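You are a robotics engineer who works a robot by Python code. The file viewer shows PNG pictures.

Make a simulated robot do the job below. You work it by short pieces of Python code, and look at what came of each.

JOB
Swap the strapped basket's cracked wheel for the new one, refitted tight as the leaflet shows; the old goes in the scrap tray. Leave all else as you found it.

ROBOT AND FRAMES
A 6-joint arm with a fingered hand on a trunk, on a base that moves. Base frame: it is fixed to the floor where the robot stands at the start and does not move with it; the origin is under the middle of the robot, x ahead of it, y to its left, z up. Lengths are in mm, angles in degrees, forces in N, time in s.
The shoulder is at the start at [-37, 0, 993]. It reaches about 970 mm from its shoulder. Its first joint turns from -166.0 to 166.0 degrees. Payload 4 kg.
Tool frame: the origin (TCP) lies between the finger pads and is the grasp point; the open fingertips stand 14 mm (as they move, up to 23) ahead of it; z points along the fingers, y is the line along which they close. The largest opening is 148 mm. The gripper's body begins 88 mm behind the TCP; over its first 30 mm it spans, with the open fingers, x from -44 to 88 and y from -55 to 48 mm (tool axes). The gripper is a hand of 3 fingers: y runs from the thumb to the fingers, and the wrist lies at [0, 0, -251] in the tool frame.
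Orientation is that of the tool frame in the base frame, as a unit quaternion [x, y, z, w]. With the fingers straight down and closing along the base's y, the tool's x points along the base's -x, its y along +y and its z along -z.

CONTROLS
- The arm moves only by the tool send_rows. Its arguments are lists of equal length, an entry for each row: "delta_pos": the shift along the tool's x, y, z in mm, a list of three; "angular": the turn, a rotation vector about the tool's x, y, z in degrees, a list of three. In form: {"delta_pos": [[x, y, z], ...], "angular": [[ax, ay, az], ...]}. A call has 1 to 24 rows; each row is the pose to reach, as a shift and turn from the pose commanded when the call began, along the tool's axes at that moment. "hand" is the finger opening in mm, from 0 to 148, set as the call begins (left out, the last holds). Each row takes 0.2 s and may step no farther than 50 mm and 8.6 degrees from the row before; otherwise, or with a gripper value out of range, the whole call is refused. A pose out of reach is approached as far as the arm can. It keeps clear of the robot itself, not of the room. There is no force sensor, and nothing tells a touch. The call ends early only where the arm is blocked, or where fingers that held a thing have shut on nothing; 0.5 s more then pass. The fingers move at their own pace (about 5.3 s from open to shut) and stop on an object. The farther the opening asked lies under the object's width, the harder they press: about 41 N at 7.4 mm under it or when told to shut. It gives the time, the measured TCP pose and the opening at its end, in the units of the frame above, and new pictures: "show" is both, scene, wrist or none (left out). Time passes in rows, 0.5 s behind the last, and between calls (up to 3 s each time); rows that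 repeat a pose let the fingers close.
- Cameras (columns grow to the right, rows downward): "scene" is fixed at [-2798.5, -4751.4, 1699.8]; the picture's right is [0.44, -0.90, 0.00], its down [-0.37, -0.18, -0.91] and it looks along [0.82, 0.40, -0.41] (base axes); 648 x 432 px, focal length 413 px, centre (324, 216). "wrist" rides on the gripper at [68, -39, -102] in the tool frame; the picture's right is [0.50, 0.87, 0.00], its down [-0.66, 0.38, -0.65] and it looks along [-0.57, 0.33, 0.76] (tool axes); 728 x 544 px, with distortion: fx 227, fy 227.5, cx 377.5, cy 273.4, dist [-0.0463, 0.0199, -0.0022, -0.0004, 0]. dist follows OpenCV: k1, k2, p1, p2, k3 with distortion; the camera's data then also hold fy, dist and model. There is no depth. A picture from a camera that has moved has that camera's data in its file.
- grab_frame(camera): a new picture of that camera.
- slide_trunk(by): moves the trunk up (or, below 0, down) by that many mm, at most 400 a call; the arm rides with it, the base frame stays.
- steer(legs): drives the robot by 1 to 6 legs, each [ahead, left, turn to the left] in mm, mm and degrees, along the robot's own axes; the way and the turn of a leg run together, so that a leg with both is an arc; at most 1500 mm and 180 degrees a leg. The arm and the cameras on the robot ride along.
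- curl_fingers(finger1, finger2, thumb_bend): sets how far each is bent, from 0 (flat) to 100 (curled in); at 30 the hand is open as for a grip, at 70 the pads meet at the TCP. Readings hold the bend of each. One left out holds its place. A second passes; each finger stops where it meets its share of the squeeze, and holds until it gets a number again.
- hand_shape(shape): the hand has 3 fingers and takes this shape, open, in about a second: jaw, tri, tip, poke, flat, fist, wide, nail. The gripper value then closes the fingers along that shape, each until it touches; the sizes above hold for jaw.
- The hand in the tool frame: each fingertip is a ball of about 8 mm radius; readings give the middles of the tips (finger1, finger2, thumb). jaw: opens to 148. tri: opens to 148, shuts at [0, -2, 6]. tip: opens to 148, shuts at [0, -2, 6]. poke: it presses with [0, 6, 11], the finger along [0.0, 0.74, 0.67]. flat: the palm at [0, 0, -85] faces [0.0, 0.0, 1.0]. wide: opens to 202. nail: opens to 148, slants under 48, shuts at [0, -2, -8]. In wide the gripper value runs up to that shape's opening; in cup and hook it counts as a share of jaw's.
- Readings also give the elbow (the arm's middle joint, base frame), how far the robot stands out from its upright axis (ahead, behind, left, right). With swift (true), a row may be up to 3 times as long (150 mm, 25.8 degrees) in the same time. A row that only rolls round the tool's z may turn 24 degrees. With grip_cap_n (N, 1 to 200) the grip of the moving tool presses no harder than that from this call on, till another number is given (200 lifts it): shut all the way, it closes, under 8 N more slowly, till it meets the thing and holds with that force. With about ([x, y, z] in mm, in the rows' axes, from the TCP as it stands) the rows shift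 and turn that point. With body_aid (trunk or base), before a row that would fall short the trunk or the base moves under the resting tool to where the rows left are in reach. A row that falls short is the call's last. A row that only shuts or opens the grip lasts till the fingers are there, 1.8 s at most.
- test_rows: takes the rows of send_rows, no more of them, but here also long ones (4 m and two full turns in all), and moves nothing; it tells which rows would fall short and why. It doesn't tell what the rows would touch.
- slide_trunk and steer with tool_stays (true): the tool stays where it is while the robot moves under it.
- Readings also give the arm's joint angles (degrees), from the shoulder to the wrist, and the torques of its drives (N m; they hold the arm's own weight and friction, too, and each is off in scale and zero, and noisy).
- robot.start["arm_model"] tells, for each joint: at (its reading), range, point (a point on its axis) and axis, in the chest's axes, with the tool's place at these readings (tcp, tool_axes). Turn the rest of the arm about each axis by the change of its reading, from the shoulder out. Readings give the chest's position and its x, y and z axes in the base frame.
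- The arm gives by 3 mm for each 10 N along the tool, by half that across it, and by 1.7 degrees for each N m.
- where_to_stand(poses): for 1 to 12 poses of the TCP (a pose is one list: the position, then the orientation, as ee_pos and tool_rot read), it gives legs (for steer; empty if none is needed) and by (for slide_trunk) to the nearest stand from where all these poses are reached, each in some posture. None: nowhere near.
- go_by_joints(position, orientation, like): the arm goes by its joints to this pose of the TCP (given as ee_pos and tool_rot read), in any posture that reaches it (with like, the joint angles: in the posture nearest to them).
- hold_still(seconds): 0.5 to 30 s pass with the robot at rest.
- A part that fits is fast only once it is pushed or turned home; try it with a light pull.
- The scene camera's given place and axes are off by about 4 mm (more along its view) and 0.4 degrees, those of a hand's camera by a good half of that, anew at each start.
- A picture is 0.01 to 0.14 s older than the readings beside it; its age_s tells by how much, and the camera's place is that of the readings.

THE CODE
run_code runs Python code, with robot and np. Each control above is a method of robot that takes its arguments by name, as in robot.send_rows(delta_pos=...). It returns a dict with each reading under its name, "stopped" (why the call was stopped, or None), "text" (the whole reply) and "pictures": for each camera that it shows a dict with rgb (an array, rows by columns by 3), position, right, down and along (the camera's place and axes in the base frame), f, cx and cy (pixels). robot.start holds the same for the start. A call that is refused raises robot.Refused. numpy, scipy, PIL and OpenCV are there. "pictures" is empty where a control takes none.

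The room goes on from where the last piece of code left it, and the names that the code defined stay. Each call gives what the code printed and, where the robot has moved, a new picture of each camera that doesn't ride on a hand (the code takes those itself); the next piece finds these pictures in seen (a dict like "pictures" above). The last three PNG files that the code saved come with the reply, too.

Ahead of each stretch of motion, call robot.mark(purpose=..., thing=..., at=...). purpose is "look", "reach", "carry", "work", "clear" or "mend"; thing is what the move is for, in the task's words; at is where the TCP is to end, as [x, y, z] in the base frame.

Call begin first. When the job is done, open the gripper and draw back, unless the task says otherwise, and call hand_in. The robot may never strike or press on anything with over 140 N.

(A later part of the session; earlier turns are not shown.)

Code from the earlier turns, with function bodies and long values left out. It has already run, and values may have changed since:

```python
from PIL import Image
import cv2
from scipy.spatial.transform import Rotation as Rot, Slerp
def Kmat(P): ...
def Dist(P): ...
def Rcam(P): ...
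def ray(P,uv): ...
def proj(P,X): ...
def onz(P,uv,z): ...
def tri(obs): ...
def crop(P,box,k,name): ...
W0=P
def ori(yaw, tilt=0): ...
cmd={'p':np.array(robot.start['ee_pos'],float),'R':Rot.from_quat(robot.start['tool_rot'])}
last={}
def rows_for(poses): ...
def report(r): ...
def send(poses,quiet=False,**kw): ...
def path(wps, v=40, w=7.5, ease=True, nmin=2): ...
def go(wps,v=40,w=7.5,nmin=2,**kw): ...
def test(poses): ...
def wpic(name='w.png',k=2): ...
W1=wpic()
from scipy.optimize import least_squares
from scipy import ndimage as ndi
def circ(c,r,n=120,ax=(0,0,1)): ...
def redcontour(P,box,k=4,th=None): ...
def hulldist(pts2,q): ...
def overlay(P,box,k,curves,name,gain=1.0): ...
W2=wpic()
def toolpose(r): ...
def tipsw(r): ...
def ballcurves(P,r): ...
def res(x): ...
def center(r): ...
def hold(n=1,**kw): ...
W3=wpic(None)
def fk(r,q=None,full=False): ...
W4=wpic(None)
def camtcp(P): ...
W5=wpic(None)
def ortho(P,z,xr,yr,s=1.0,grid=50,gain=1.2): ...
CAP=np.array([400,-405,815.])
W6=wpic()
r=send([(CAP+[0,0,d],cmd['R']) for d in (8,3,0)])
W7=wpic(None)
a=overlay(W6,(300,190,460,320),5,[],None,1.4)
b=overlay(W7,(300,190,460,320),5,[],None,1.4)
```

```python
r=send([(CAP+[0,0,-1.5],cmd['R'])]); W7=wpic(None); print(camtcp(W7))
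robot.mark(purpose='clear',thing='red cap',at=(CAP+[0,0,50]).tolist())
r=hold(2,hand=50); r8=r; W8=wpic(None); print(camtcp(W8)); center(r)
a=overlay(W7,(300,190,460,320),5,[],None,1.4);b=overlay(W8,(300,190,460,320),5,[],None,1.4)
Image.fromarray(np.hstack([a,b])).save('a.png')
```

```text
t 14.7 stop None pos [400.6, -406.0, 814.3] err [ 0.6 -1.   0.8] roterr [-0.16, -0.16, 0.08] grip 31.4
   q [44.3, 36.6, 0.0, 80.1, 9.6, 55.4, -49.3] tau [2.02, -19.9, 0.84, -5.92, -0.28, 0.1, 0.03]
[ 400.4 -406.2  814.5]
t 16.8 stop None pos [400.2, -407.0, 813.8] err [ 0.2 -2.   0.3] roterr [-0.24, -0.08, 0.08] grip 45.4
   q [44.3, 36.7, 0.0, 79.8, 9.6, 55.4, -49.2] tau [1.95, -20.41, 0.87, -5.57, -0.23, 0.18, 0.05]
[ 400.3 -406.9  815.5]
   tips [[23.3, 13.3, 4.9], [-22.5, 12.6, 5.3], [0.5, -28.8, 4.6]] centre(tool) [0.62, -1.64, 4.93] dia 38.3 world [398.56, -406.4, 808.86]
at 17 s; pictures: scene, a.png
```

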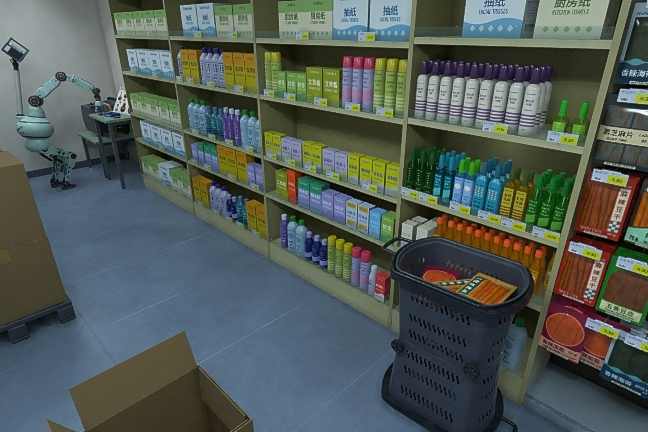

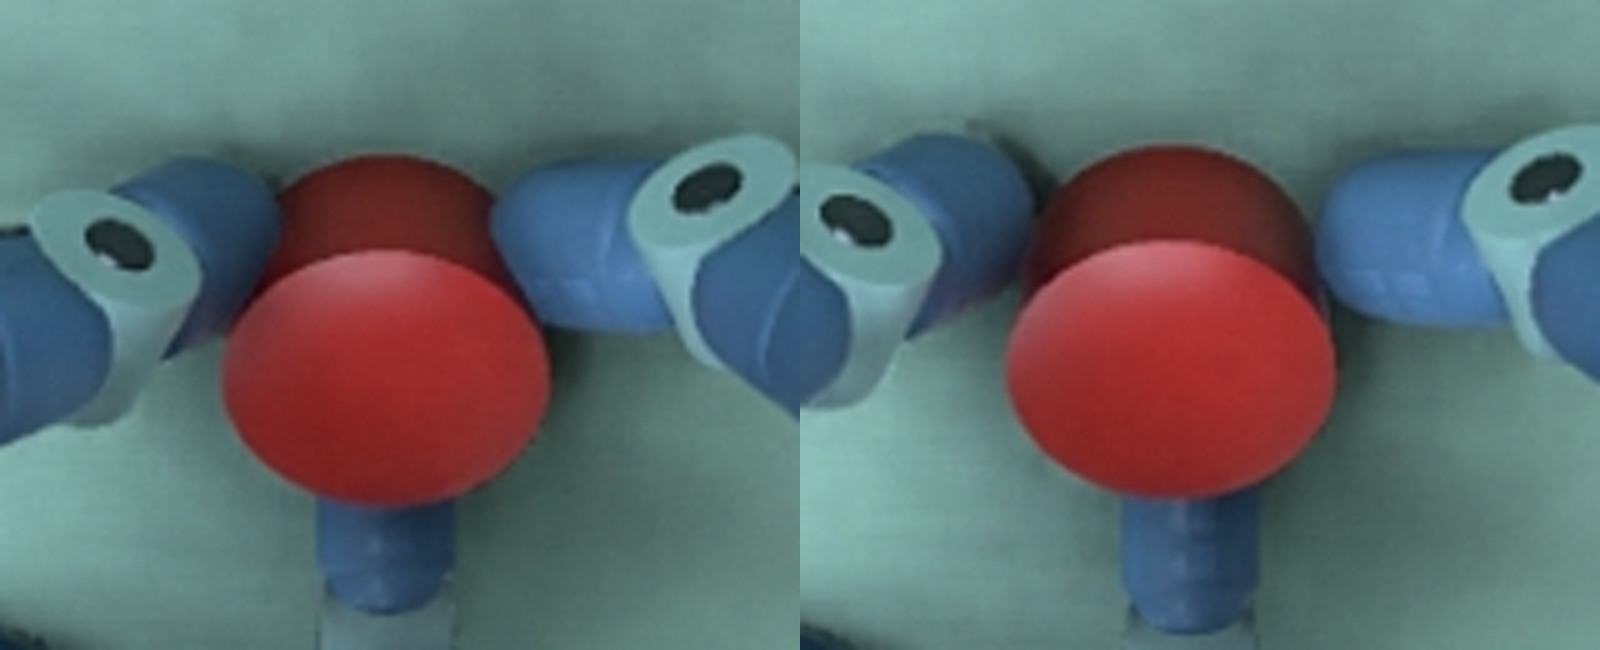

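```python
r=send([(CAP+[0,0,d],cmd['R']) for d in (3,12,26,40)]); W9=wpic(None); print(camtcp(W9))
AX=np.array([518.3,-107.3,0])
robot.mark(purpose='reach',thing='axle nut',at=[518.3,-107.3,895])
r=go([([410,-380,905],ori(-108)),([475,-220,948],ori(-170)),(AX+[0,0,935],ori(-250))],v=36,w=8.4); r10=r; W10=wpic(); print(camtcp(W10)); center(r)
a=overlay(W9,(300,160,460,290),5,[],None,1.4);b=overlay(W10,(300,160,460,290),5,[],None,1.4)
Image.fromarray(np.hstack([a,b])).save('a.png')
```

```text
t 18.0 stop None pos [402.6, -404.8, 856.8] err [2.6 0.2 1.8] roterr [-0.24, -0.08, 0.08] grip 50.3
   q [44.7, 33.6, 0.0, 78.1, 9.1, 60.3, -48.7] tau [1.99, -20.3, 1.06, -6.63, -0.06, 0.13, -0.04]
[ 401.3 -405.   856.7]
t 23.2 stop None pos [518.6, -106.8, 934.4] err [ 0.3  0.5 -0.6] roterr [-0.25, 0.04, 0.04] grip 50.3
   q [11.8, 21.4, 0.0, 80.8, 2.2, 66.7, 147.5] tau [-0.23, -18.79, 1.02, -6.83, -0.19, -0.05, 0.09]
[ 517.6 -107.5  935.5]
   tips [[29.6, 16.1, 6.5], [-28.8, 17.0, 6.4], [-0.3, -32.7, 6.4]] centre(tool) [0.15, 0.58, 6.43] dia 50.6 world [518.1, -107.17, 927.97]
at 23 s; pictures: scene, w.png, a.png
```

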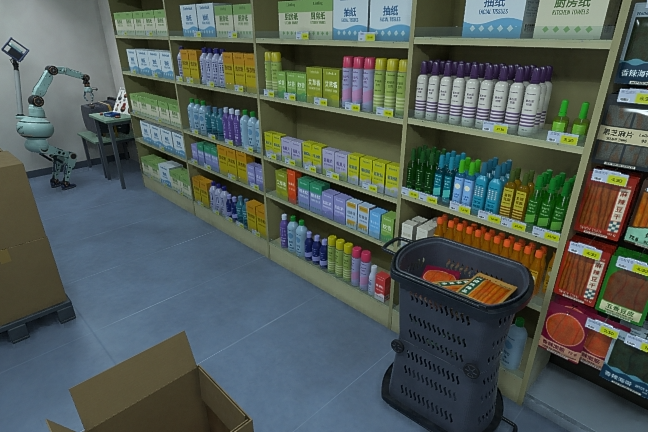

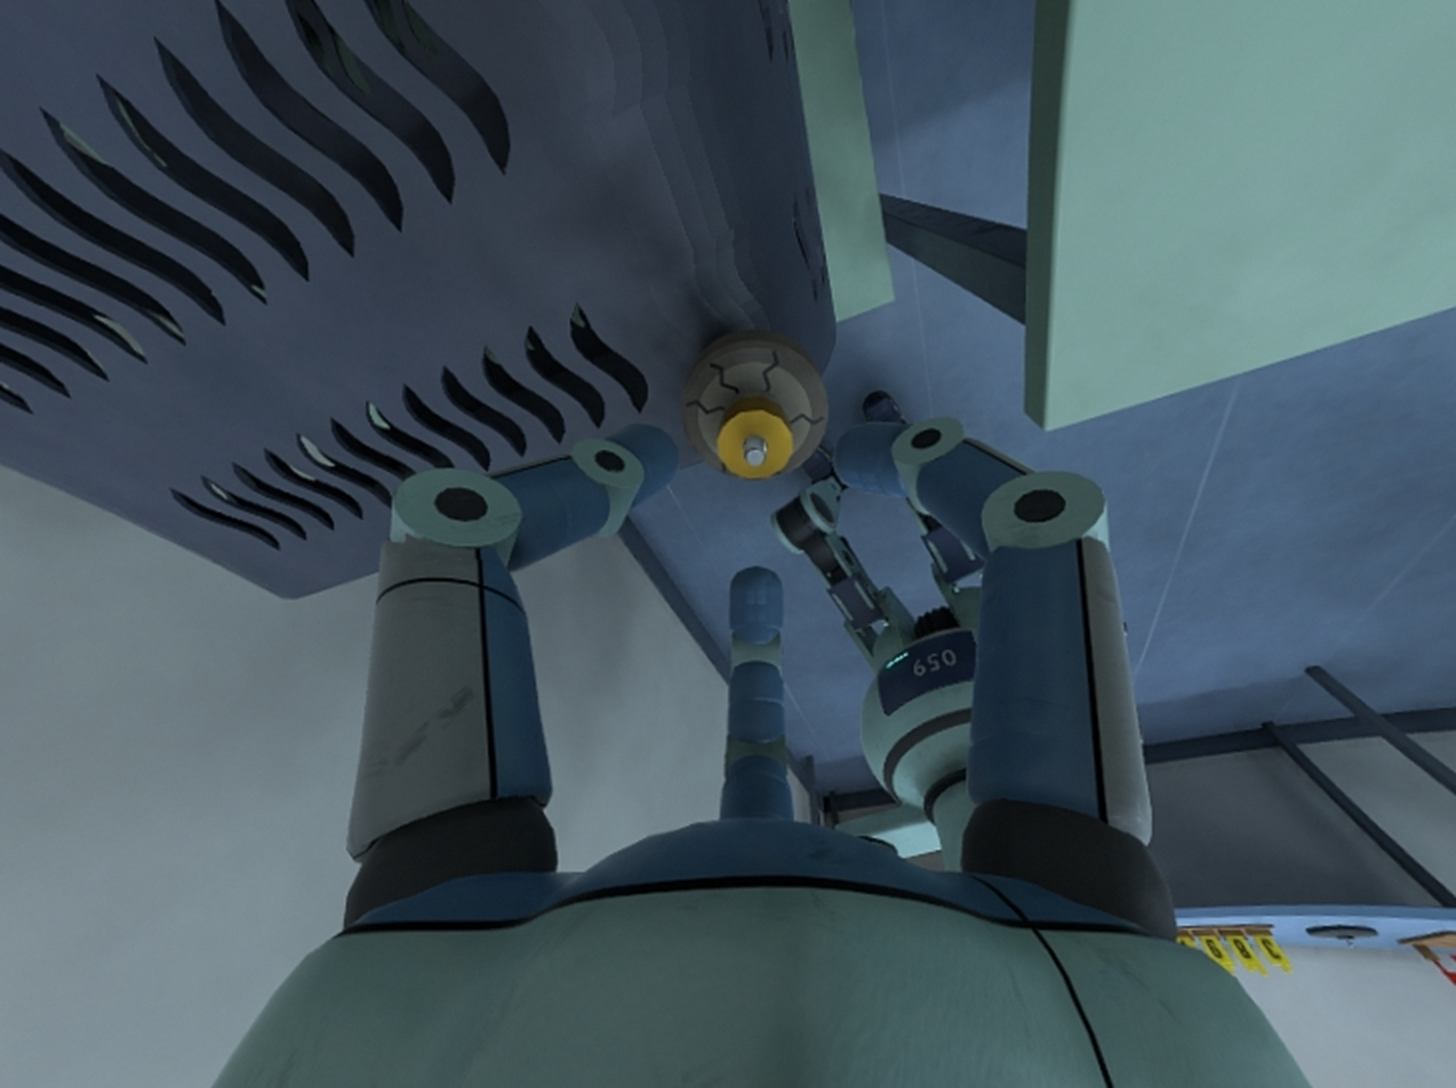

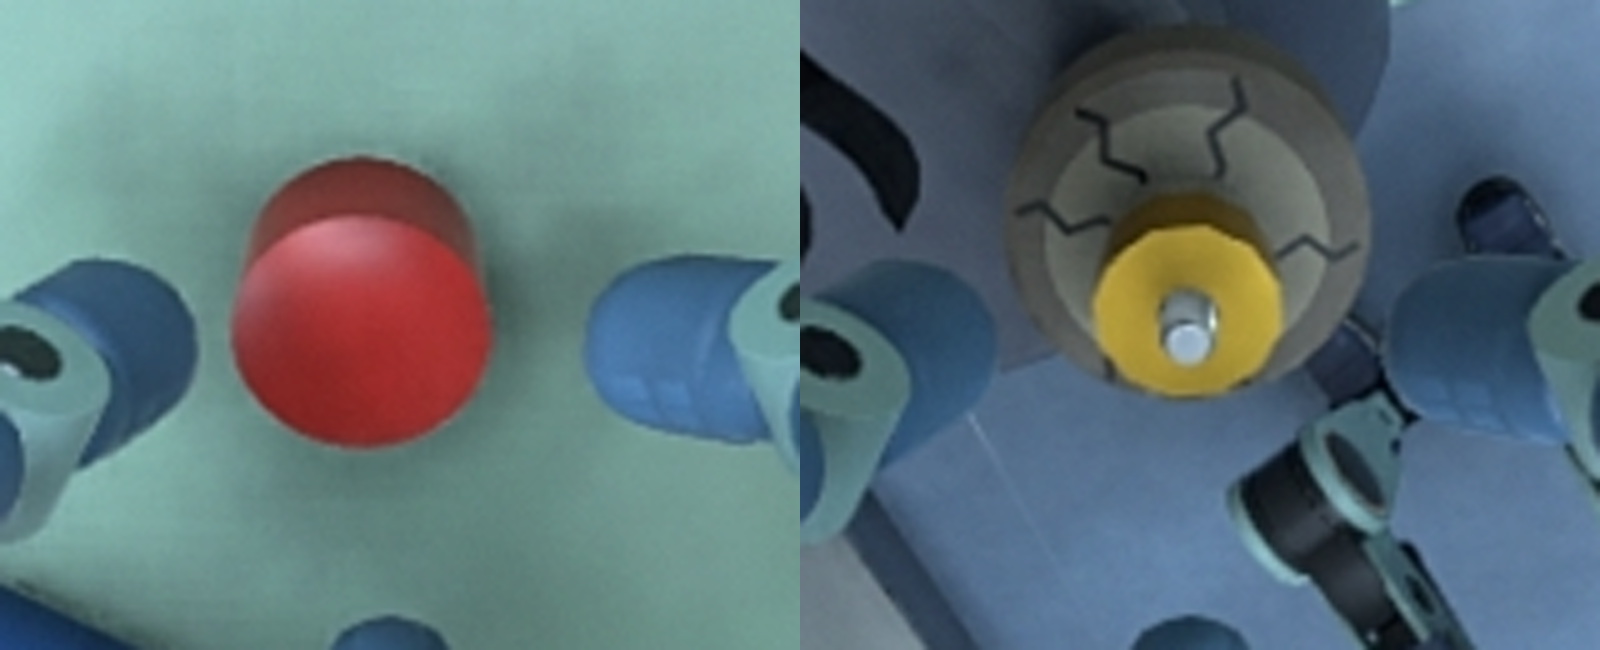

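```python
A=tri([(W10,(320.7,205.3)),(W5,(436.3,189.3))]);B=tri([(W10,(139,273.5)),(W1,(678.5,70)) ]);
print(A,B)
print(tri([(W10,(252,86)),(W2,(444,261))]))
print('stud top',tri([(W10,(377.3,228.6)),(W5,(377.5,222))]))
ims=[ortho(P,840,(460,700),(-180,200),2,grid=50,gain=1.6) for P in (W1,W2,W10,W0)]
Image.fromarray(np.vstack([np.hstack(ims[:2]),np.hstack(ims[2:])])).save('a.png')
```

```text
(array([544.4, -63.2, 843.5]), [0.3957751443197148, 0.395775144319697]) (array([608.3, 103.5, 860.2]), [18.38182764958351, 18.381827649583553])
(array([628.4, -94. , 848.7]), [0.4065289290380431, 0.40652892903801385])
stud top (array([ 517.3, -107.4,  898.9]), [0.20930921221573232, 0.20930921221579404])
at 23 s; pictures: a.png
```

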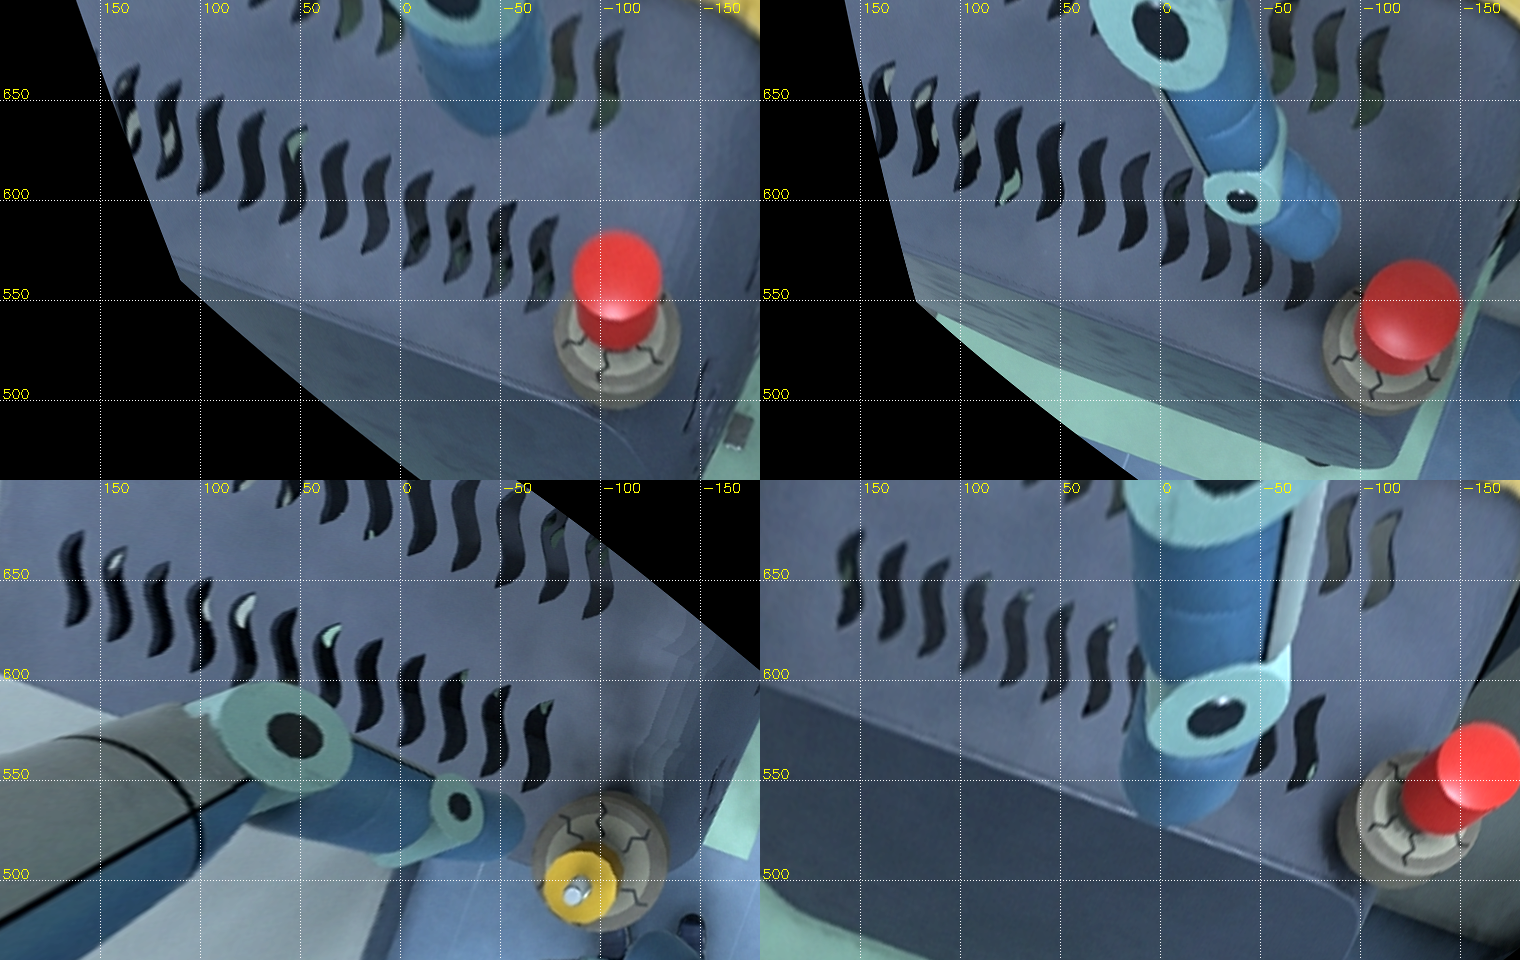

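```python
def projf(P,pts):
    c=(pts-P['position'])@Rcam(P); a=c[:,0]/c[:,2]; b=c[:,1]/c[:,2]; rr=a*a+b*b
    k1,k2,p1,p2,_=Dist(P); g=1+k1*rr+k2*rr*rr
    u=(a*g+2*p1*a*b+p2*(rr+2*a*a))*P['f']+P['cx']; v=(b*g+p1*(rr+2*b*b)+2*p2*a*b)*P['fy']+P['cy']
    u[c[:,2]<1]=-10
    return np.c_[u,v]
def zpl(x,y): return 843.5+0.075*((x-544)*.943-(y+63)*.333)
EU=np.array([.943,-.333,.075]);EV=np.array([.333,.943,0])
SL=[np.array([567+7.35*i,-69.5+20.9*i,0]) for i in range(12)]+[np.array([651+7.6*i,-100+21.5*i,0]) for i in range(10)]
SL=np.array(SL); SL[:,2]=zpl(SL[:,0],SL[:,1])
gu,gv=np.meshgrid(np.arange(-30,30.01,.4),np.arange(-12,12.01,.4),indexing='ij')
def slotpatch(P,c):
    pts=c+gu.reshape(-1,1)*EU+gv.reshape(-1,1)*EV; uv=projf(P,pts)
    if uv[:,0].min()<1 or uv[:,1].min()<1 or uv[:,0].max()>726 or uv[:,1].max()>542: return None
    im=cv2.remap(P['rgb'].astype(np.float32),uv[:,0].reshape(gu.shape).astype(np.float32),uv[:,1].reshape(gu.shape).astype(np.float32),cv2.INTER_CUBIC)
    bord=(abs(gu)>27)|(abs(gv)>9.5)
    A=np.c_[np.ones(bord.sum()),gu[bord]]; co=np.linalg.lstsq(A,im[bord],rcond=None)[0]
    bg=co[0]+gu[...,None]*co[1]
    d=np.linalg.norm(im-bg,axis=2)
    m=np.clip(d/np.maximum(ndi.gaussian_filter(ndi.maximum_filter(d,9),1.5),25),0,1)
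    return np.clip((m-.25)/.5,0,1).astype(np.float32)
TPL=slotpatch(W2,SL[5])
def matchslots(P,S,thr=0.9):
    out={}
    for i,c in enumerate(S):
        c=c.copy(); ok=False
        for it in range(3):
            m=slotpatch(P,c)
            if m is None: ok=False;break
            n=cv2.matchTemplate(np.pad(cv2.GaussianBlur(m,(0,0),1.5),10),cv2.GaussianBlur(TPL,(0,0),1.5),cv2.TM_CCOEFF_NORMED)
            a,b=np.unravel_index(n.argmax(),n.shape)
            if min(a,b)==0 or max(a,b)==20: ok=False;break
            da=(n[a-1,b]-n[a+1,b])/(2*(n[a-1,b]+n[a+1,b]-2*n[a,b])); db=(n[a,b-1]-n[a,b+1])/(2*(n[a,b-1]+n[a,b+1]-2*n[a,b]))
            c=c+.4*(a+da-10)*EU+.4*(b+db-10)*EV; ok=n.max()>thr
        if ok: out[i]=projf(P,c[None])[0]
    return out
def adj(P,dt,dr):
    Q=dict(P); R=Rot.from_rotvec(np.radians(dr)).as_matrix()@Rcam(P)
    Q['position']=P['position']+dt; Q['right'],Q['down'],Q['along']=R.T; return Q
def he(P,h):
    R=Rcam(P); return adj(P,R@h[:3],R@h[3:])
views=[W0,W1,W2,W3,W4,W5,W10]
def BA(views):
    obs=[matchslots(P,SL) for P in views]; print([len(o) for o in obs])
    n=len(views)
    def un(x): return x[:6],x[6:6+6*n].reshape(n,6),SL+x[6+6*n:].reshape(-1,3)
    def res(x):
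        h,d,S=un(x); o=[h[:3]/2.5,h[3:]/.25,(d[:,:3]/.7).ravel(),(d[:,3:]/.12).ravel(),((S-SL)/10).ravel()]
        for P,ob,dd in zip(views,obs,d):
            if ob: o.append(((projf(adj(he(P,h),dd[:3],dd[3:]),S[list(ob)])-np.array(list(ob.values())))/.25).ravel())
        return np.concatenate(o)
    f=least_squares(res,np.zeros(6+6*n+SL.size),loss='soft_l1',f_scale=2); h,d,S=un(f.x)
    cov=np.linalg.inv(f.jac.T@f.jac)
    with np.printoptions(precision=2): print('he',h,'sd',np.sqrt(np.diag(cov))[:6]);print(d);print('px rms',.25*np.std(f.fun[6+6*n+SL.size:]))
    return h,S,[adj(he(P,h),dd[:3],dd[3:]) for P,dd in zip(views,d)]
HE,SLf,V=BA(views); print(SLf)
Image.fromarray((np.hstack([slotpatch(P,SL[5]) if slotpatch(P,SL[5]) is not None else TPL*0 for P in views])*255).astype(np.uint8)).save('a.png')
```

```text
[6, 4, 4, 3, 3, 6, 4]
he [ 0.09 -0.42 -0.31 -0.06  0.04 -0.  ] sd [1.04 1.44 1.6  0.18 0.2  0.16]
[[ 0.15 -0.09  0.13 -0.03 -0.04  0.01]
 [ 0.16  0.16  0.29  0.05 -0.07  0.02]
 [-0.02 -0.21  0.08 -0.01 -0.01 -0.01]
 [ 0.04 -0.17 -0.18 -0.03  0.01 -0.02]
 [-0.43  0.23  0.09  0.03  0.03  0.06]
 [ 0.11  0.18 -0.35 -0.    0.02 -0.04]
 [-0.06 -0.06 -0.04 -0.01  0.01  0.01]]
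px rms 0.04410011147650412
[[ 567.4  -67.   844.3]
 [ 575.7  -47.9  845.7]
 [ 583.2  -25.8  843.4]
 [ 589.    -5.9  845.8]
 [ 596.8   14.7  845.1]
 [ 604.4   35.3  844.8]
 [ 611.6   55.6  845.5]
 [ 618.8   76.3  845.1]
 [ 626.    96.8  845.5]
 [ 633.2  117.2  845.4]
 [ 640.7  137.6  845.4]
 [ 650.4  159.1  844.1]
 [ 651.  -100.   852. ]
 [ 658.6  -78.5  852. ]
 [ 666.2  -57.   852. ]
 [ 673.8  -35.5  852. ]
 [ 682.7  -16.1  851.1]
 [ 689.     7.5  852. ]
 [ 696.6   29.   852. ]
 [ 705.4   46.9  851.4]
 [ 711.8   72.   852. ]
 [ 719.4   93.5  852. ]]
at 23 s; pictures: a.png
```

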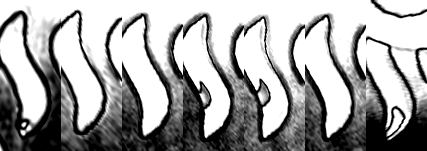

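```python
def slotpatch(P,c):
    pts=c+gu.reshape(-1,1)*EU+gv.reshape(-1,1)*EV; uv=projf(P,pts)
    if uv[:,0].min()<1 or uv[:,1].min()<1 or uv[:,0].max()>726 or uv[:,1].max()>542: return None
    im=cv2.remap(P['rgb'].astype(np.float32),uv[:,0].reshape(gu.shape).astype(np.float32),uv[:,1].reshape(gu.shape).astype(np.float32),cv2.INTER_CUBIC)
    bord=(abs(gu)>27)|(abs(gv)>8.5)
    bg=np.median(im[bord],axis=0)
    d=np.linalg.norm(im-bg,axis=2)
    m=np.clip(d/np.maximum(ndi.gaussian_filter(ndi.maximum_filter(d,9),1.5),30),0,1)
    return np.clip((m-.3)/.4,0,1).astype(np.float32)
gu,gv0=np.meshgrid(np.arange(-30,30.01,.4),np.arange(-11.2,11.21,.4),indexing='ij'); gv=gv0
EU=np.array([.943,-.333,.075])+0.2*EV
SL=SLf.copy(); SL[:,2]=zpl(SL[:,0],SL[:,1])
TPL=slotpatch(W2,SL[5])
HE,SLf,V=BA(views); print(SLf)
Image.fromarray((np.hstack([slotpatch(P,SL[5]) if slotpatch(P,SL[5]) is not None else TPL*0 for P in views])*255).astype(np.uint8)).save('a.png')
```

```text
[9, 11, 8, 6, 6, 9, 9]
he [ 0.08 -0.31 -0.07 -0.17  0.02  0.05] sd [0.48 1.2  1.36 0.15 0.13 0.14]
[[ 0.15 -0.17  0.18 -0.03 -0.05 -0.02]
 [ 0.28  0.17  0.39  0.06 -0.09 -0.01]
 [-0.   -0.12  0.12 -0.04 -0.01  0.02]
 [ 0.34  0.   -0.7  -0.01  0.03 -0.01]
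 [-1.2  -0.02  0.5   0.06 -0.01  0.01]
 [ 0.18  0.19 -0.44 -0.04  0.03  0.03]
 [-0.11 -0.05 -0.05 -0.01  0.01  0.  ]]
px rms 0.0605886066773129
[[568.3 -67.  844.6]
 [575.9 -46.3 844.2]
 [583.  -26.1 845. ]
 [590.9  -5.4 844.4]
 [598.5  15.2 844.2]
 [605.7  35.7 844.4]
 [613.3  56.2 844.3]
 [620.5  76.6 844.6]
 [627.4  97.  844.8]
 [634.9 117.7 844.7]
 [642.4 138.  844.8]
 [649.7 158.6 844.8]
 [652.6 -99.3 851.5]
 [659.1 -78.4 852.5]
 [666.2 -57.  852. ]
 [673.8 -35.5 852. ]
 [682.7 -16.1 852.1]
 [689.6   5.1 851.9]
 [697.6  25.9 851.8]
 [705.1  46.7 851.7]
 [711.8  72.  852. ]
 [719.4  93.5 852. ]]
at 23 s; pictures: a.png
```

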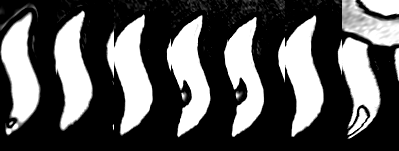

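```python
GOOD=[0,1,2,3,4,5,6,7,8,9,10,11,12,13,16,17,18,19]
def refine(P,verbose=True):
    Q=he(P,HE); ob={i:u for i,u in matchslots(Q,SLf).items() if i in GOOD}
    if len(ob)<1:
        if verbose: print('   no slots; tcp',camtcp(P))
        return Q
    def res(x): return np.r_[x[:3]/.7,x[3:]/.1,((projf(adj(Q,x[:3],x[3:]),SLf[list(ob)])-np.array(list(ob.values())))/.12).ravel()]
    f=least_squares(res,np.zeros(6),loss='soft_l1',f_scale=2)
    Q=adj(Q,f.x[:3],f.x[3:]); Q['tcp']=camtcp(he(Q,-HE))
    if verbose: print('   slots',len(ob),'tcp',np.round(Q['tcp'],2).tolist(),'raw',camtcp(P))
    return Q
def edgepts(P,c,r,arc=None,w=2.0,n=72,ax=(0,0,1),ming=4):
    C=circ(c,r,n,ax); uv=projf(P,C); uo=projf(P,circ(c,r+.5,n,ax))
    t=np.roll(uv,-1,0)-np.roll(uv,1,0); N=np.c_[t[:,1],-t[:,0]]; N/=np.linalg.norm(N,axis=1)[:,None]; N*=np.sign(((uo-uv)*N).sum(1))[:,None]
    tc=(P['position']-c)[:2]; ang=np.degrees(np.arccos(np.clip(((C-c)[:,:2]@tc)/r/np.linalg.norm(tc),-1,1)))
    s=np.arange(-w-.5,w+.51,.1); im=P['rgb'].astype(np.float32); out=[]
    for i in range(n):
        if arc and not any(a<=ang[i]<=b for a,b in arc): continue
        q=uv[i]+s[:,None]*N[i]
        v=np.stack([ndi.map_coordinates(im[...,k],[q[:,1],q[:,0]],order=1) for k in range(3)],1)
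        g=ndi.gaussian_filter1d(np.linalg.norm(v[10:]-v[:-10],axis=1),2); j=g.argmax()
        if 0<j<len(g)-1 and g[j]>ming: out.append(q[j+5])
    return np.array(out).reshape(-1,2)
def fitc(specs,x0,its=3,w=2.0,prior=None):
    # specs: (P, fn(x)->(centre,r), arc)
    x=np.array(x0,float)
    for it in range(its):
        E=[edgepts(P,np.array(fn(x)[0]),fn(x)[1],arc,w if it==0 else min(w,1.5)) for P,fn,arc in specs]
        def res(x): return np.concatenate([hulldist(projf(P,circ(*fn(x))),e) for (P,fn,arc),e in zip(specs,E) if len(e)]+([prior(x)] if prior else []))
        f=least_squares(res,x,loss='soft_l1',f_scale=.2); x=f.x
    print('   fit',np.round(x,2).tolist(),'n',[len(e) for e in E],'mad',round(float(np.median(abs(f.fun))),2))
    return x
V0,V1,V2,V3,V4,V5,V10=V
top=lambda x:([x[0],x[1],x[2]],x[3])
print('cap'); xc=fitc([(P,top,None) for P in (V0,V1,V2,V3)]+[(P,lambda x:([x[0],x[1],x[4]],x[3]),[(0,60)]) for P in (V0,V1,V2,V3)],[518.3,-108,902.3,17.6,881])
print('nut'); xn=fitc([(V10,top,None),(V5,top,[(50,100)])]+[(P,lambda x:([x[0],x[1],x[4]],x[3]),[(0,60)]) for P in (V5,V10)],[517.8,-107.8,893,13,881],w=3)
print('hub'); xh=fitc([(P,top,[(0,80)]) for P in (V0,V1,V2,V3,V5,V10)],[518,-108,869,22],w=3)
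print('stud'); xs=fitc([(V10,top,None)],[517.5,-107.5,899,3],prior=lambda x:(x[:2]-xn[:2])*30)
cur=[circ(xn[:3],xn[3]),circ([*xn[:2],xn[4]],xn[3]),circ(xh[:3],xh[3]),circ(xs[:3],xs[3],30),circ(xh[:3],30)]
Image.fromarray(np.hstack([overlay(P,(335,160,425,250),9,cur,None,1.5) for P in (V5,V10)])).save('a.png')
for P in (W2,W3,W4,W5,W10): refine(P)
```

```text
cap
   fit [519.1, -108.26, 902.41, 17.88, 882.36] n [72, 70, 70, 71, 24, 23, 24, 24] mad 0.2
nut
   fit [518.43, -108.26, 893.6, 13.2, 882.2] n [72, 19, 24, 24] mad 0.21
hub
   fit [518.53, -108.06, 871.13, 21.78] n [29, 27, 30, 31, 30, 28] mad 0.28
stud
   fit [518.42, -108.26, 901.5, 2.95] n [69] mad 0.11
   slots 8 tcp [517.33, -109.54, 954.93] raw [ 517.3 -109.4  954.7]
   slots 6 tcp [521.64, -109.15, 896.92] raw [ 521.2 -109.2  897.8]
   slots 7 tcp [519.01, -108.07, 897.02] raw [ 520.3 -108.1  896.5]
   slots 9 tcp [517.86, -107.38, 942.5] raw [ 517.8 -107.6  943.1]
   slots 9 tcp [517.96, -107.67, 935.37] raw [ 517.6 -107.5  935.5]
at 23 s; pictures: a.png
```

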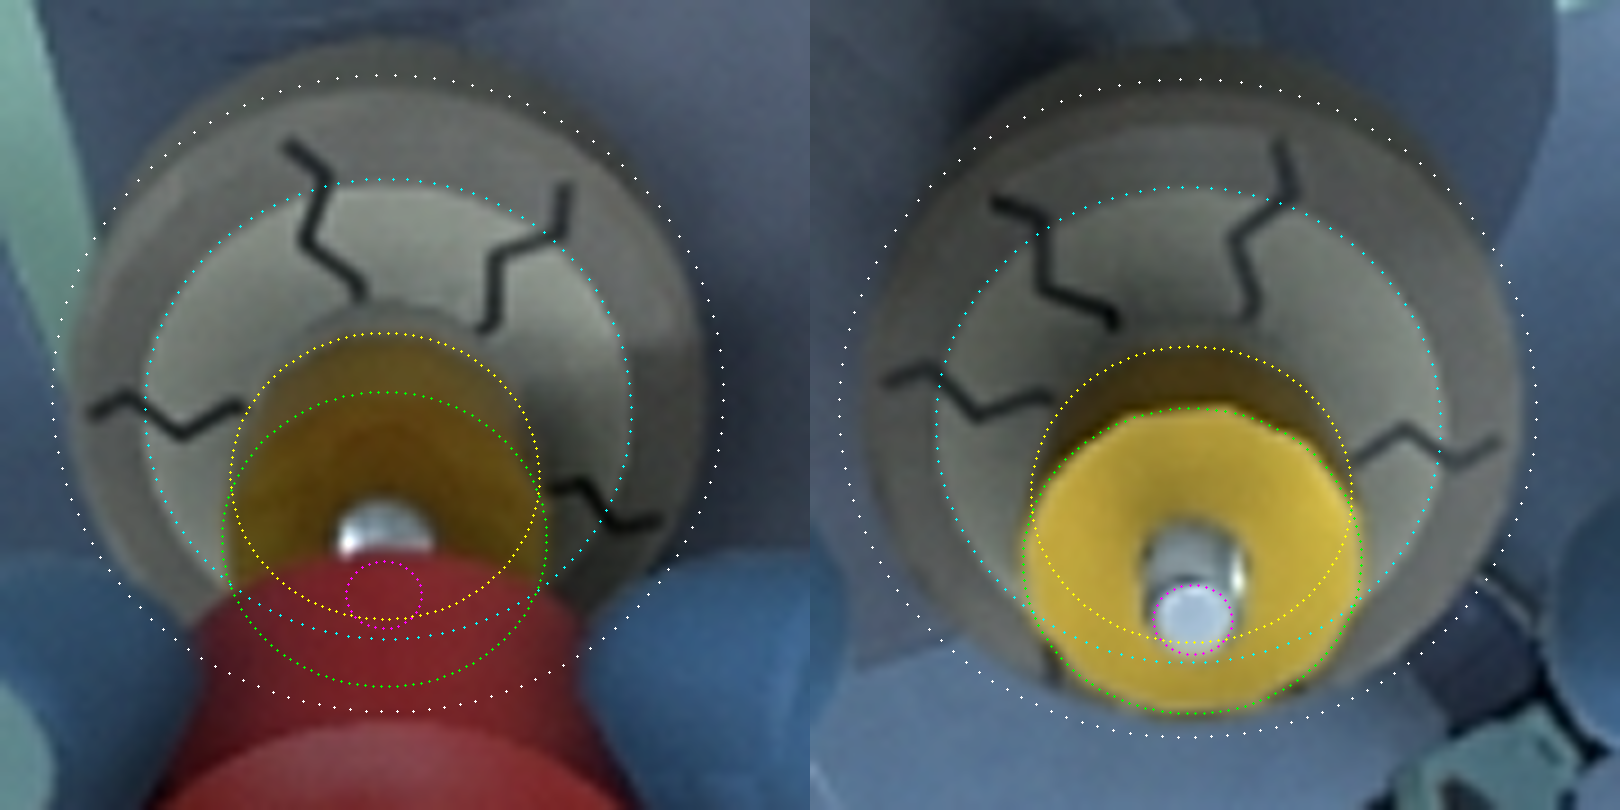

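```python
AX=np.array([518.5,-108.2,0])
def look(box=(300,170,460,320),k=6,curves=(),name='a.png',gain=1.5):
    P=refine(wpic(None)); overlay(P,box,k,list(curves),name,gain); return P
r=go([(AX+[-0.8,0.5,894],ori(-268))],v=14,hand=42); center(r); V11=look(curves=cur)
```

```text
t 24.4 stop None pos [517.4, -108.7, 894.2] err [-0.3 -1.   0.2] roterr [-0.0, 0.16, -0.38] grip 42.5
   q [11.9, 23.4, 0.0, 84.5, 2.7, 61.0, 165.3] tau [0.16, -19.79, 1.0, -5.97, -0.02, -0.06, -0.04]
   tips [[24.9, 14.3, 6.4], [-25.4, 15.0, 5.2], [0.0, -28.7, 6.3]] centre(tool) [-0.45, 0.27, 5.97] dia 41.9 world [517.1, -108.26, 888.23]
   slots 7 tcp [515.95, -108.42, 895.02] raw [ 515.9 -108.9  895. ]
at 24 s; pictures: scene, a.png
```

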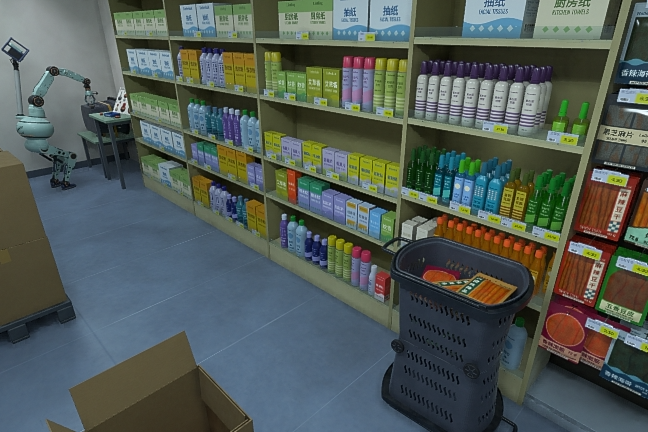

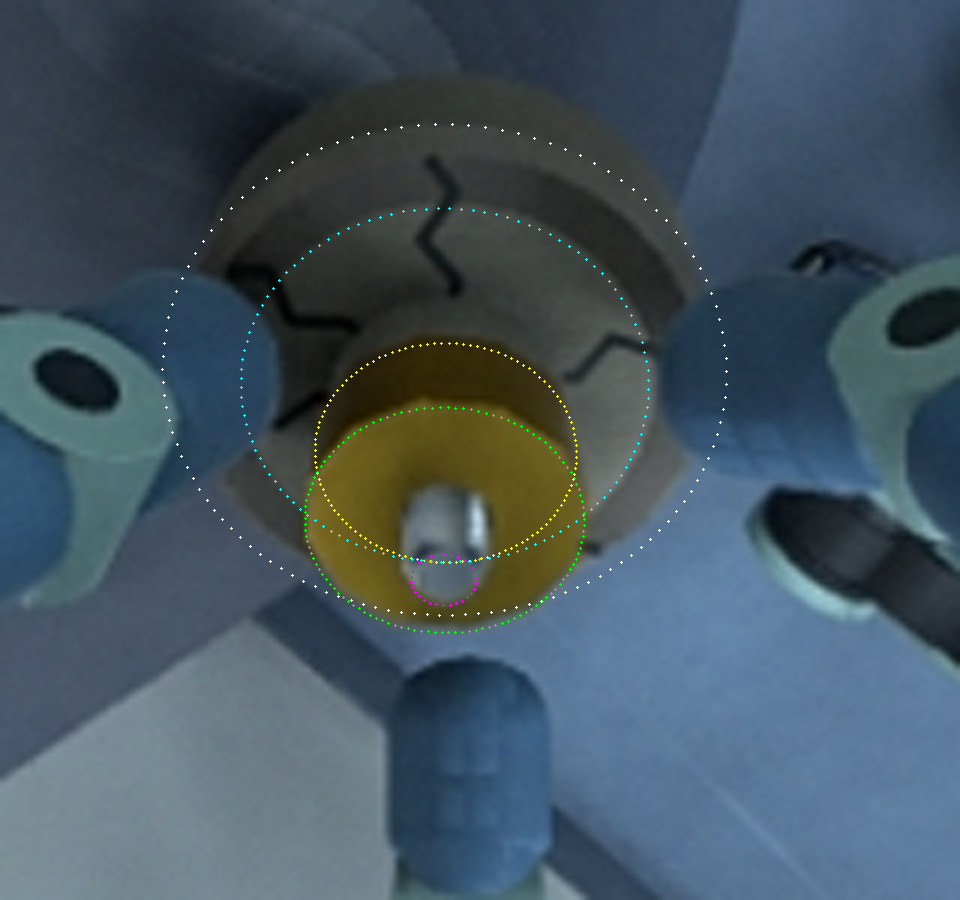

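```python
p=cmd['p']+[1.8,0,-1]
r=send([(p,cmd['R'])]*5,hand=0,grip_cap_n=200); center(r); V12=look(name=None)
nut0=cmd['p'].copy()
robot.mark(purpose='work',thing='axle nut',at=nut0.tolist())
r=send([(nut0+[0,0,a/360*1.5],ori(-268+a)) for a in (4,11,19,27,35,43,51,59,67,75,83,90)]); center(r); V13=look(name=None)
def multi(Ps,box=(310,180,450,310),k=5,curves=(),gain=1.5,name='a.png'):
    Image.fromarray(np.hstack([overlay(P,box,k,list(curves),None,gain) for P in Ps])).save(name)
multi([V12,V13],curves=cur[:1]+cur[3:4],k=6)
```

```text
t 25.8 stop None pos [519.6, -108.0, 891.8] err [ 0.1 -0.3 -1.2] roterr [-0.0, 0.16, -0.38] grip 21.1
   q [11.8, 23.8, 0.0, 84.0, 2.6, 61.0, 165.3] tau [-0.45, -20.44, 0.99, -6.52, 0.06, 0.55, -0.01]
   tips [[13.6, 9.5, 4.4], [-16.3, 8.9, 5.1], [0.0, -17.2, 4.7]] centre(tool) [-1.17, 0.21, 4.73] dia 18.9 world [519.34, -106.84, 887.07]
   slots 8 tcp [518.79, -109.04, 892.93] raw [ 517.7 -109.3  892.3]
t 28.6 stop None pos [519.5, -106.8, 892.0] err [ 0.   0.9 -1.4] roterr [-0.12, 0.11, 0.29] grip 21.5
   q [11.7, 24.0, 0.0, 83.8, 2.5, 61.1, 75.0] tau [1.13, -21.09, 1.02, -8.2, -0.67, -0.39, -0.02]
   tips [[13.6, 9.5, 4.4], [-15.7, 9.3, 5.1], [0.0, -17.2, 4.7]] centre(tool) [-0.99, 0.12, 4.73] dia 18.7 world [518.51, -106.97, 887.27]
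   no slots; tcp [ 519.2 -108.9  892.9]
at 29 s; pictures: scene, a.png
```

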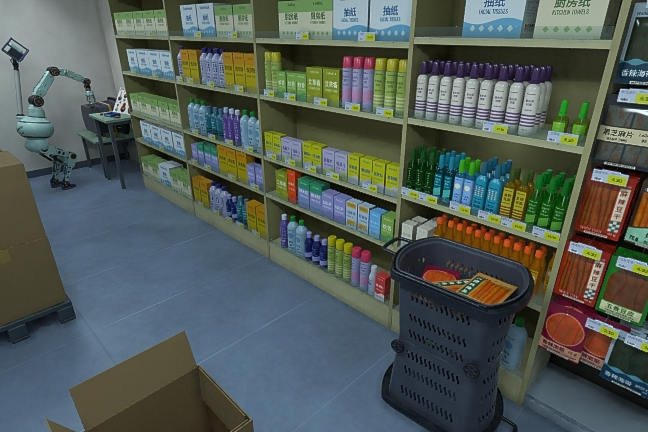

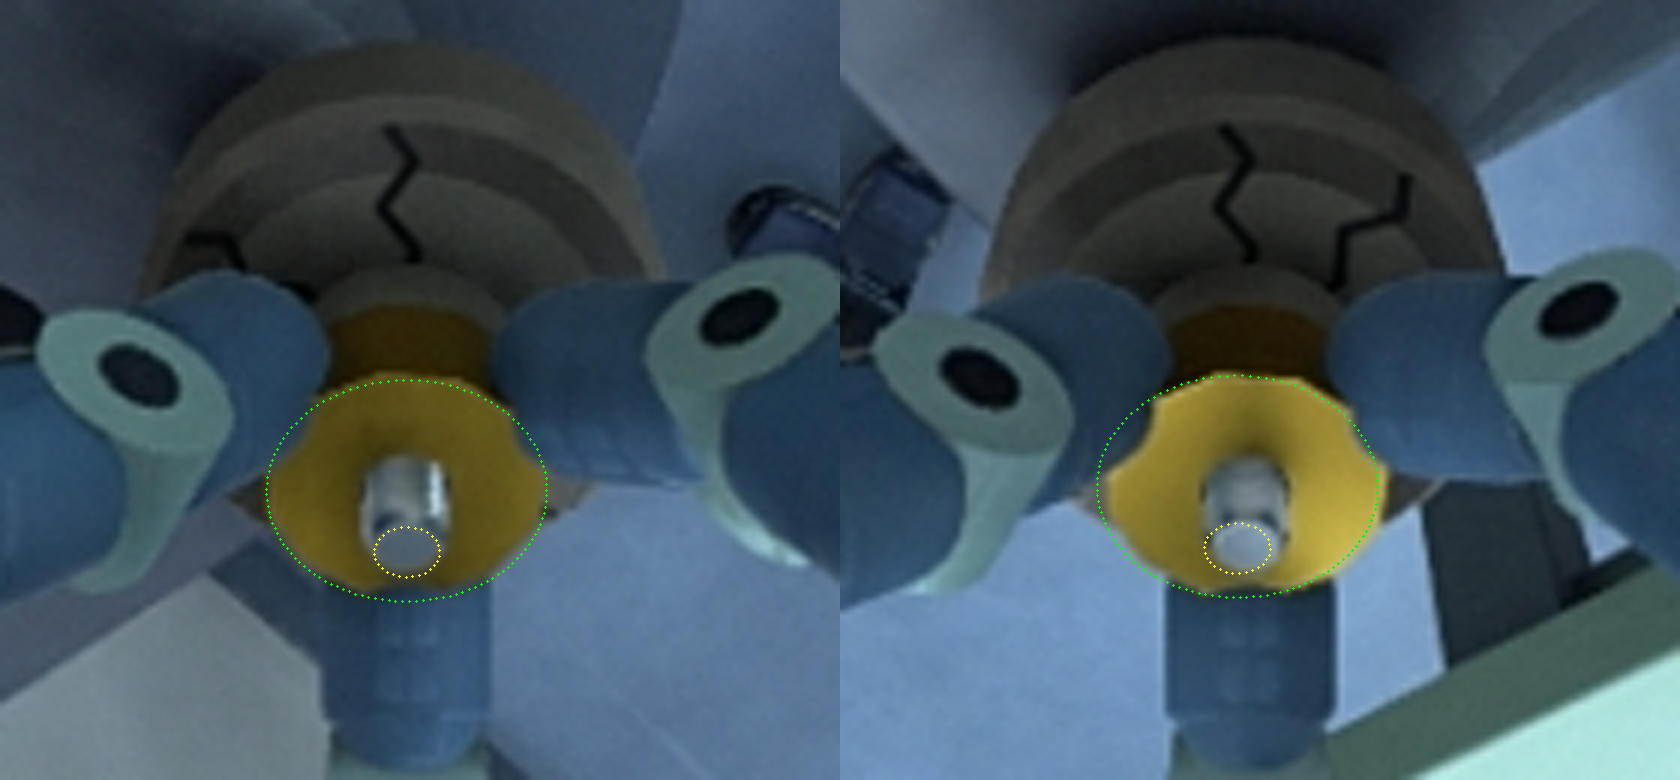

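```python
def roll(y0,y1,p0,p1=None,step=23.5,**kw):
    p1=p0 if p1 is None else p1
    n=int(np.ceil(abs(y1-y0)/step))+1
    w=np.ones(n);w[0]=w[-1]=.5; u=np.cumsum(w)/w.sum()
    dp=[cmd['R'].inv().apply(p0+(p1-p0)*t-cmd['p']).tolist() for t in u]
    an=[[0,0,float(-(y1-y0)*t)] for t in u]
    r=robot.send_rows(delta_pos=dp,angular=an,**kw)
    cmd['p']=np.array(p1,float);cmd['R']=ori(y1); last['r']=r; report(r)
    if r['stopped']: print(r['text'])
    return r
try:
    r=roll(-178,62,cmd['p'],cmd['p']+[0,0,1.2])
except robot.Refused as e:
    print('refused',e)
center(r); V14=look(name=None); multi([V12,V14],curves=cur[:1]+cur[3:4],k=6)
```

```text
t 31.4 stop None pos [520.4, -108.9, 892.9] err [ 0.9 -1.2 -1.7] roterr [-0.12, 0.2, 0.26] grip 21.5
   q [11.8, 23.9, 0.0, 83.8, 2.6, 61.3, -165.0] tau [0.09, -23.18, 1.01, -8.14, -0.19, -0.24, -0.03]
   tips [[14.6, 8.6, 4.6], [-15.0, 10.3, 5.5], [0.0, -17.2, 4.7]] centre(tool) [-0.73, 0.24, 4.93] dia 18.9 world [520.51, -108.15, 887.96]
   slots 1 tcp [518.75, -109.0, 893.8] raw [ 517.9 -108.7  893.4]
at 31 s; pictures: scene, a.png
```

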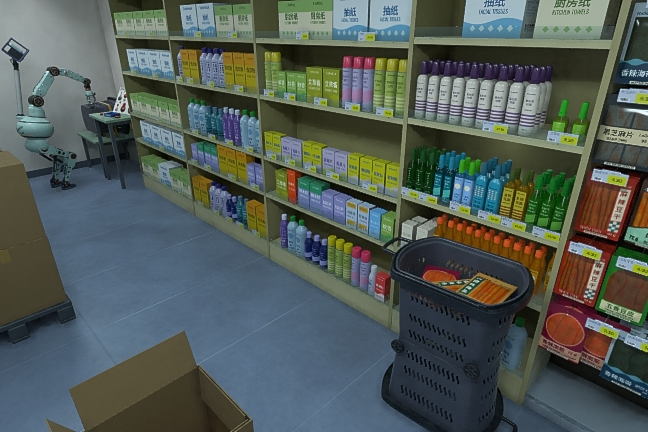

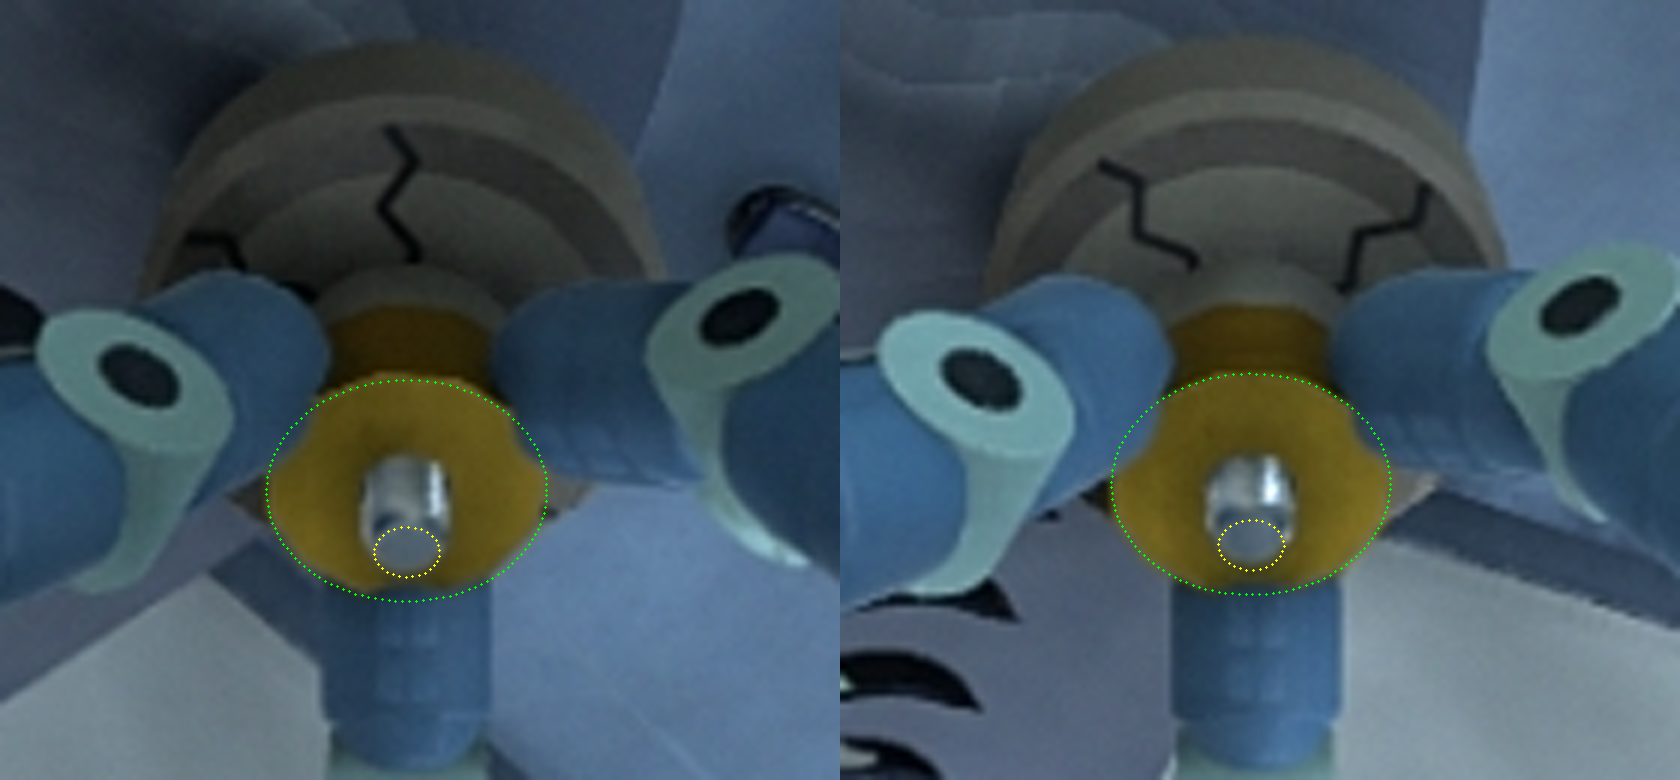

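```python
def roll(y0,y1,p0,p1=None,step=23.5,pre=0,post=(),**kw):
    p1=p0 if p1 is None else p1
    n=int(np.ceil(abs(y1-y0)/step))+1
    w=np.ones(n);w[0]=w[-1]=.5; u=np.r_[np.zeros(pre),np.cumsum(w)/w.sum()]
    ps=[p0+(p1-p0)*t for t in u]+[np.array(q,float) for q in post]; u=np.r_[u,np.ones(len(post))]
    dp=[cmd['R'].inv().apply(q-cmd['p']).tolist() for q in ps]
    an=[[0,0,float(-(y1-y0)*t)] for t in u]
    r=robot.send_rows(delta_pos=dp,angular=an,**kw)
    cmd['p']=np.array(ps[-1],float);cmd['R']=ori(y1); last['r']=r; report(r)
    if r['stopped']: print(r['text'])
    return r
def nutz(P,z0,stud=True):
    sp=[(P,lambda x:([x[0],x[1],871.1],21.8),[(0,45)]),(P,lambda x:([x[0],x[1],x[2]],13.2),[(0,35),(95,180)])]
    x=fitc(sp,[518.5,-108.2,z0],w=2.5)
    if stud: fitc([(P,lambda y:([y[0],y[1],901.2],2.95),[(60,180)]),sp[1]],x,w=1.5)
    return x
nutz(V12,893);nutz(V13,893.3);nutz(V14,894.2)
NP=np.array([519.0,-107.9,893.0])
r=roll(62,-268,cmd['p'],NP+[0,0,1.2],pre=1,hand=36); Va=look(name=None); nutz(Va,894.2)
r=roll(-268,62,cmd['p'],cmd['p']+[0,0,1.5],pre=2,post=[cmd['p']+[0,0,3.5]],hand=0); center(r); Vb=look(name=None); nutz(Vb,895.5)
multi([Va,Vb],curves=cur[:1]+cur[3:4],k=6)
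```

```text
fit [518.74, -108.47, 893.01] n [17, 48] mad 0.2
   fit [518.73, -108.49, 893.03] n [45, 48] mad 0.2
   fit [518.83, -109.0, 893.32] n [18, 45] mad 0.19
   fit [518.89, -108.93, 893.44] n [48, 45] mad 0.18
   fit [518.53, -108.73, 894.0] n [17, 41] mad 0.16
   fit [518.56, -108.8, 894.09] n [42, 42] mad 0.1
t 35.8 stop None pos [518.2, -108.0, 895.0] err [-0.8 -0.1  0.8] roterr [0.16, 0.16, 0.11] grip 37.3
   q [11.9, 23.8, 0.0, 83.6, 2.7, 61.6, 165.0] tau [-0.36, -20.14, 1.12, -6.41, -0.11, -0.08, 0.01]
   slots 7 tcp [518.44, -108.99, 896.26] raw [ 518.2 -108.3  896.2]
   fit [518.41, -108.46, 894.53] n [17, 47] mad 0.18
   fit [518.22, -108.18, 894.13] n [45, 47] mad 0.11
t 40.6 stop None pos [518.5, -107.8, 895.2] err [-0.5  0.1 -2.5] roterr [0.04, 0.16, 0.16] grip 25.2
   q [11.8, 23.8, 0.0, 83.4, 2.7, 61.8, -164.9] tau [-0.45, -24.5, 0.91, -9.26, 0.04, -0.14, 0.03]
   tips [[15.4, 9.0, 4.9], [-14.8, 9.2, 4.8], [0.1, -16.4, 3.5]] centre(tool) [0.25, 0.82, 4.4] dia 18.4 world [517.65, -107.63, 890.8]
   slots 1 tcp [518.64, -108.88, 895.65] raw [ 518.6 -109.6  895.2]
   fit [518.41, -108.8, 895.2] n [17, 39] mad 0.19
   fit [518.39, -108.89, 895.31] n [45, 39] mad 0.2
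at 41 s; pictures: scene, a.png
```

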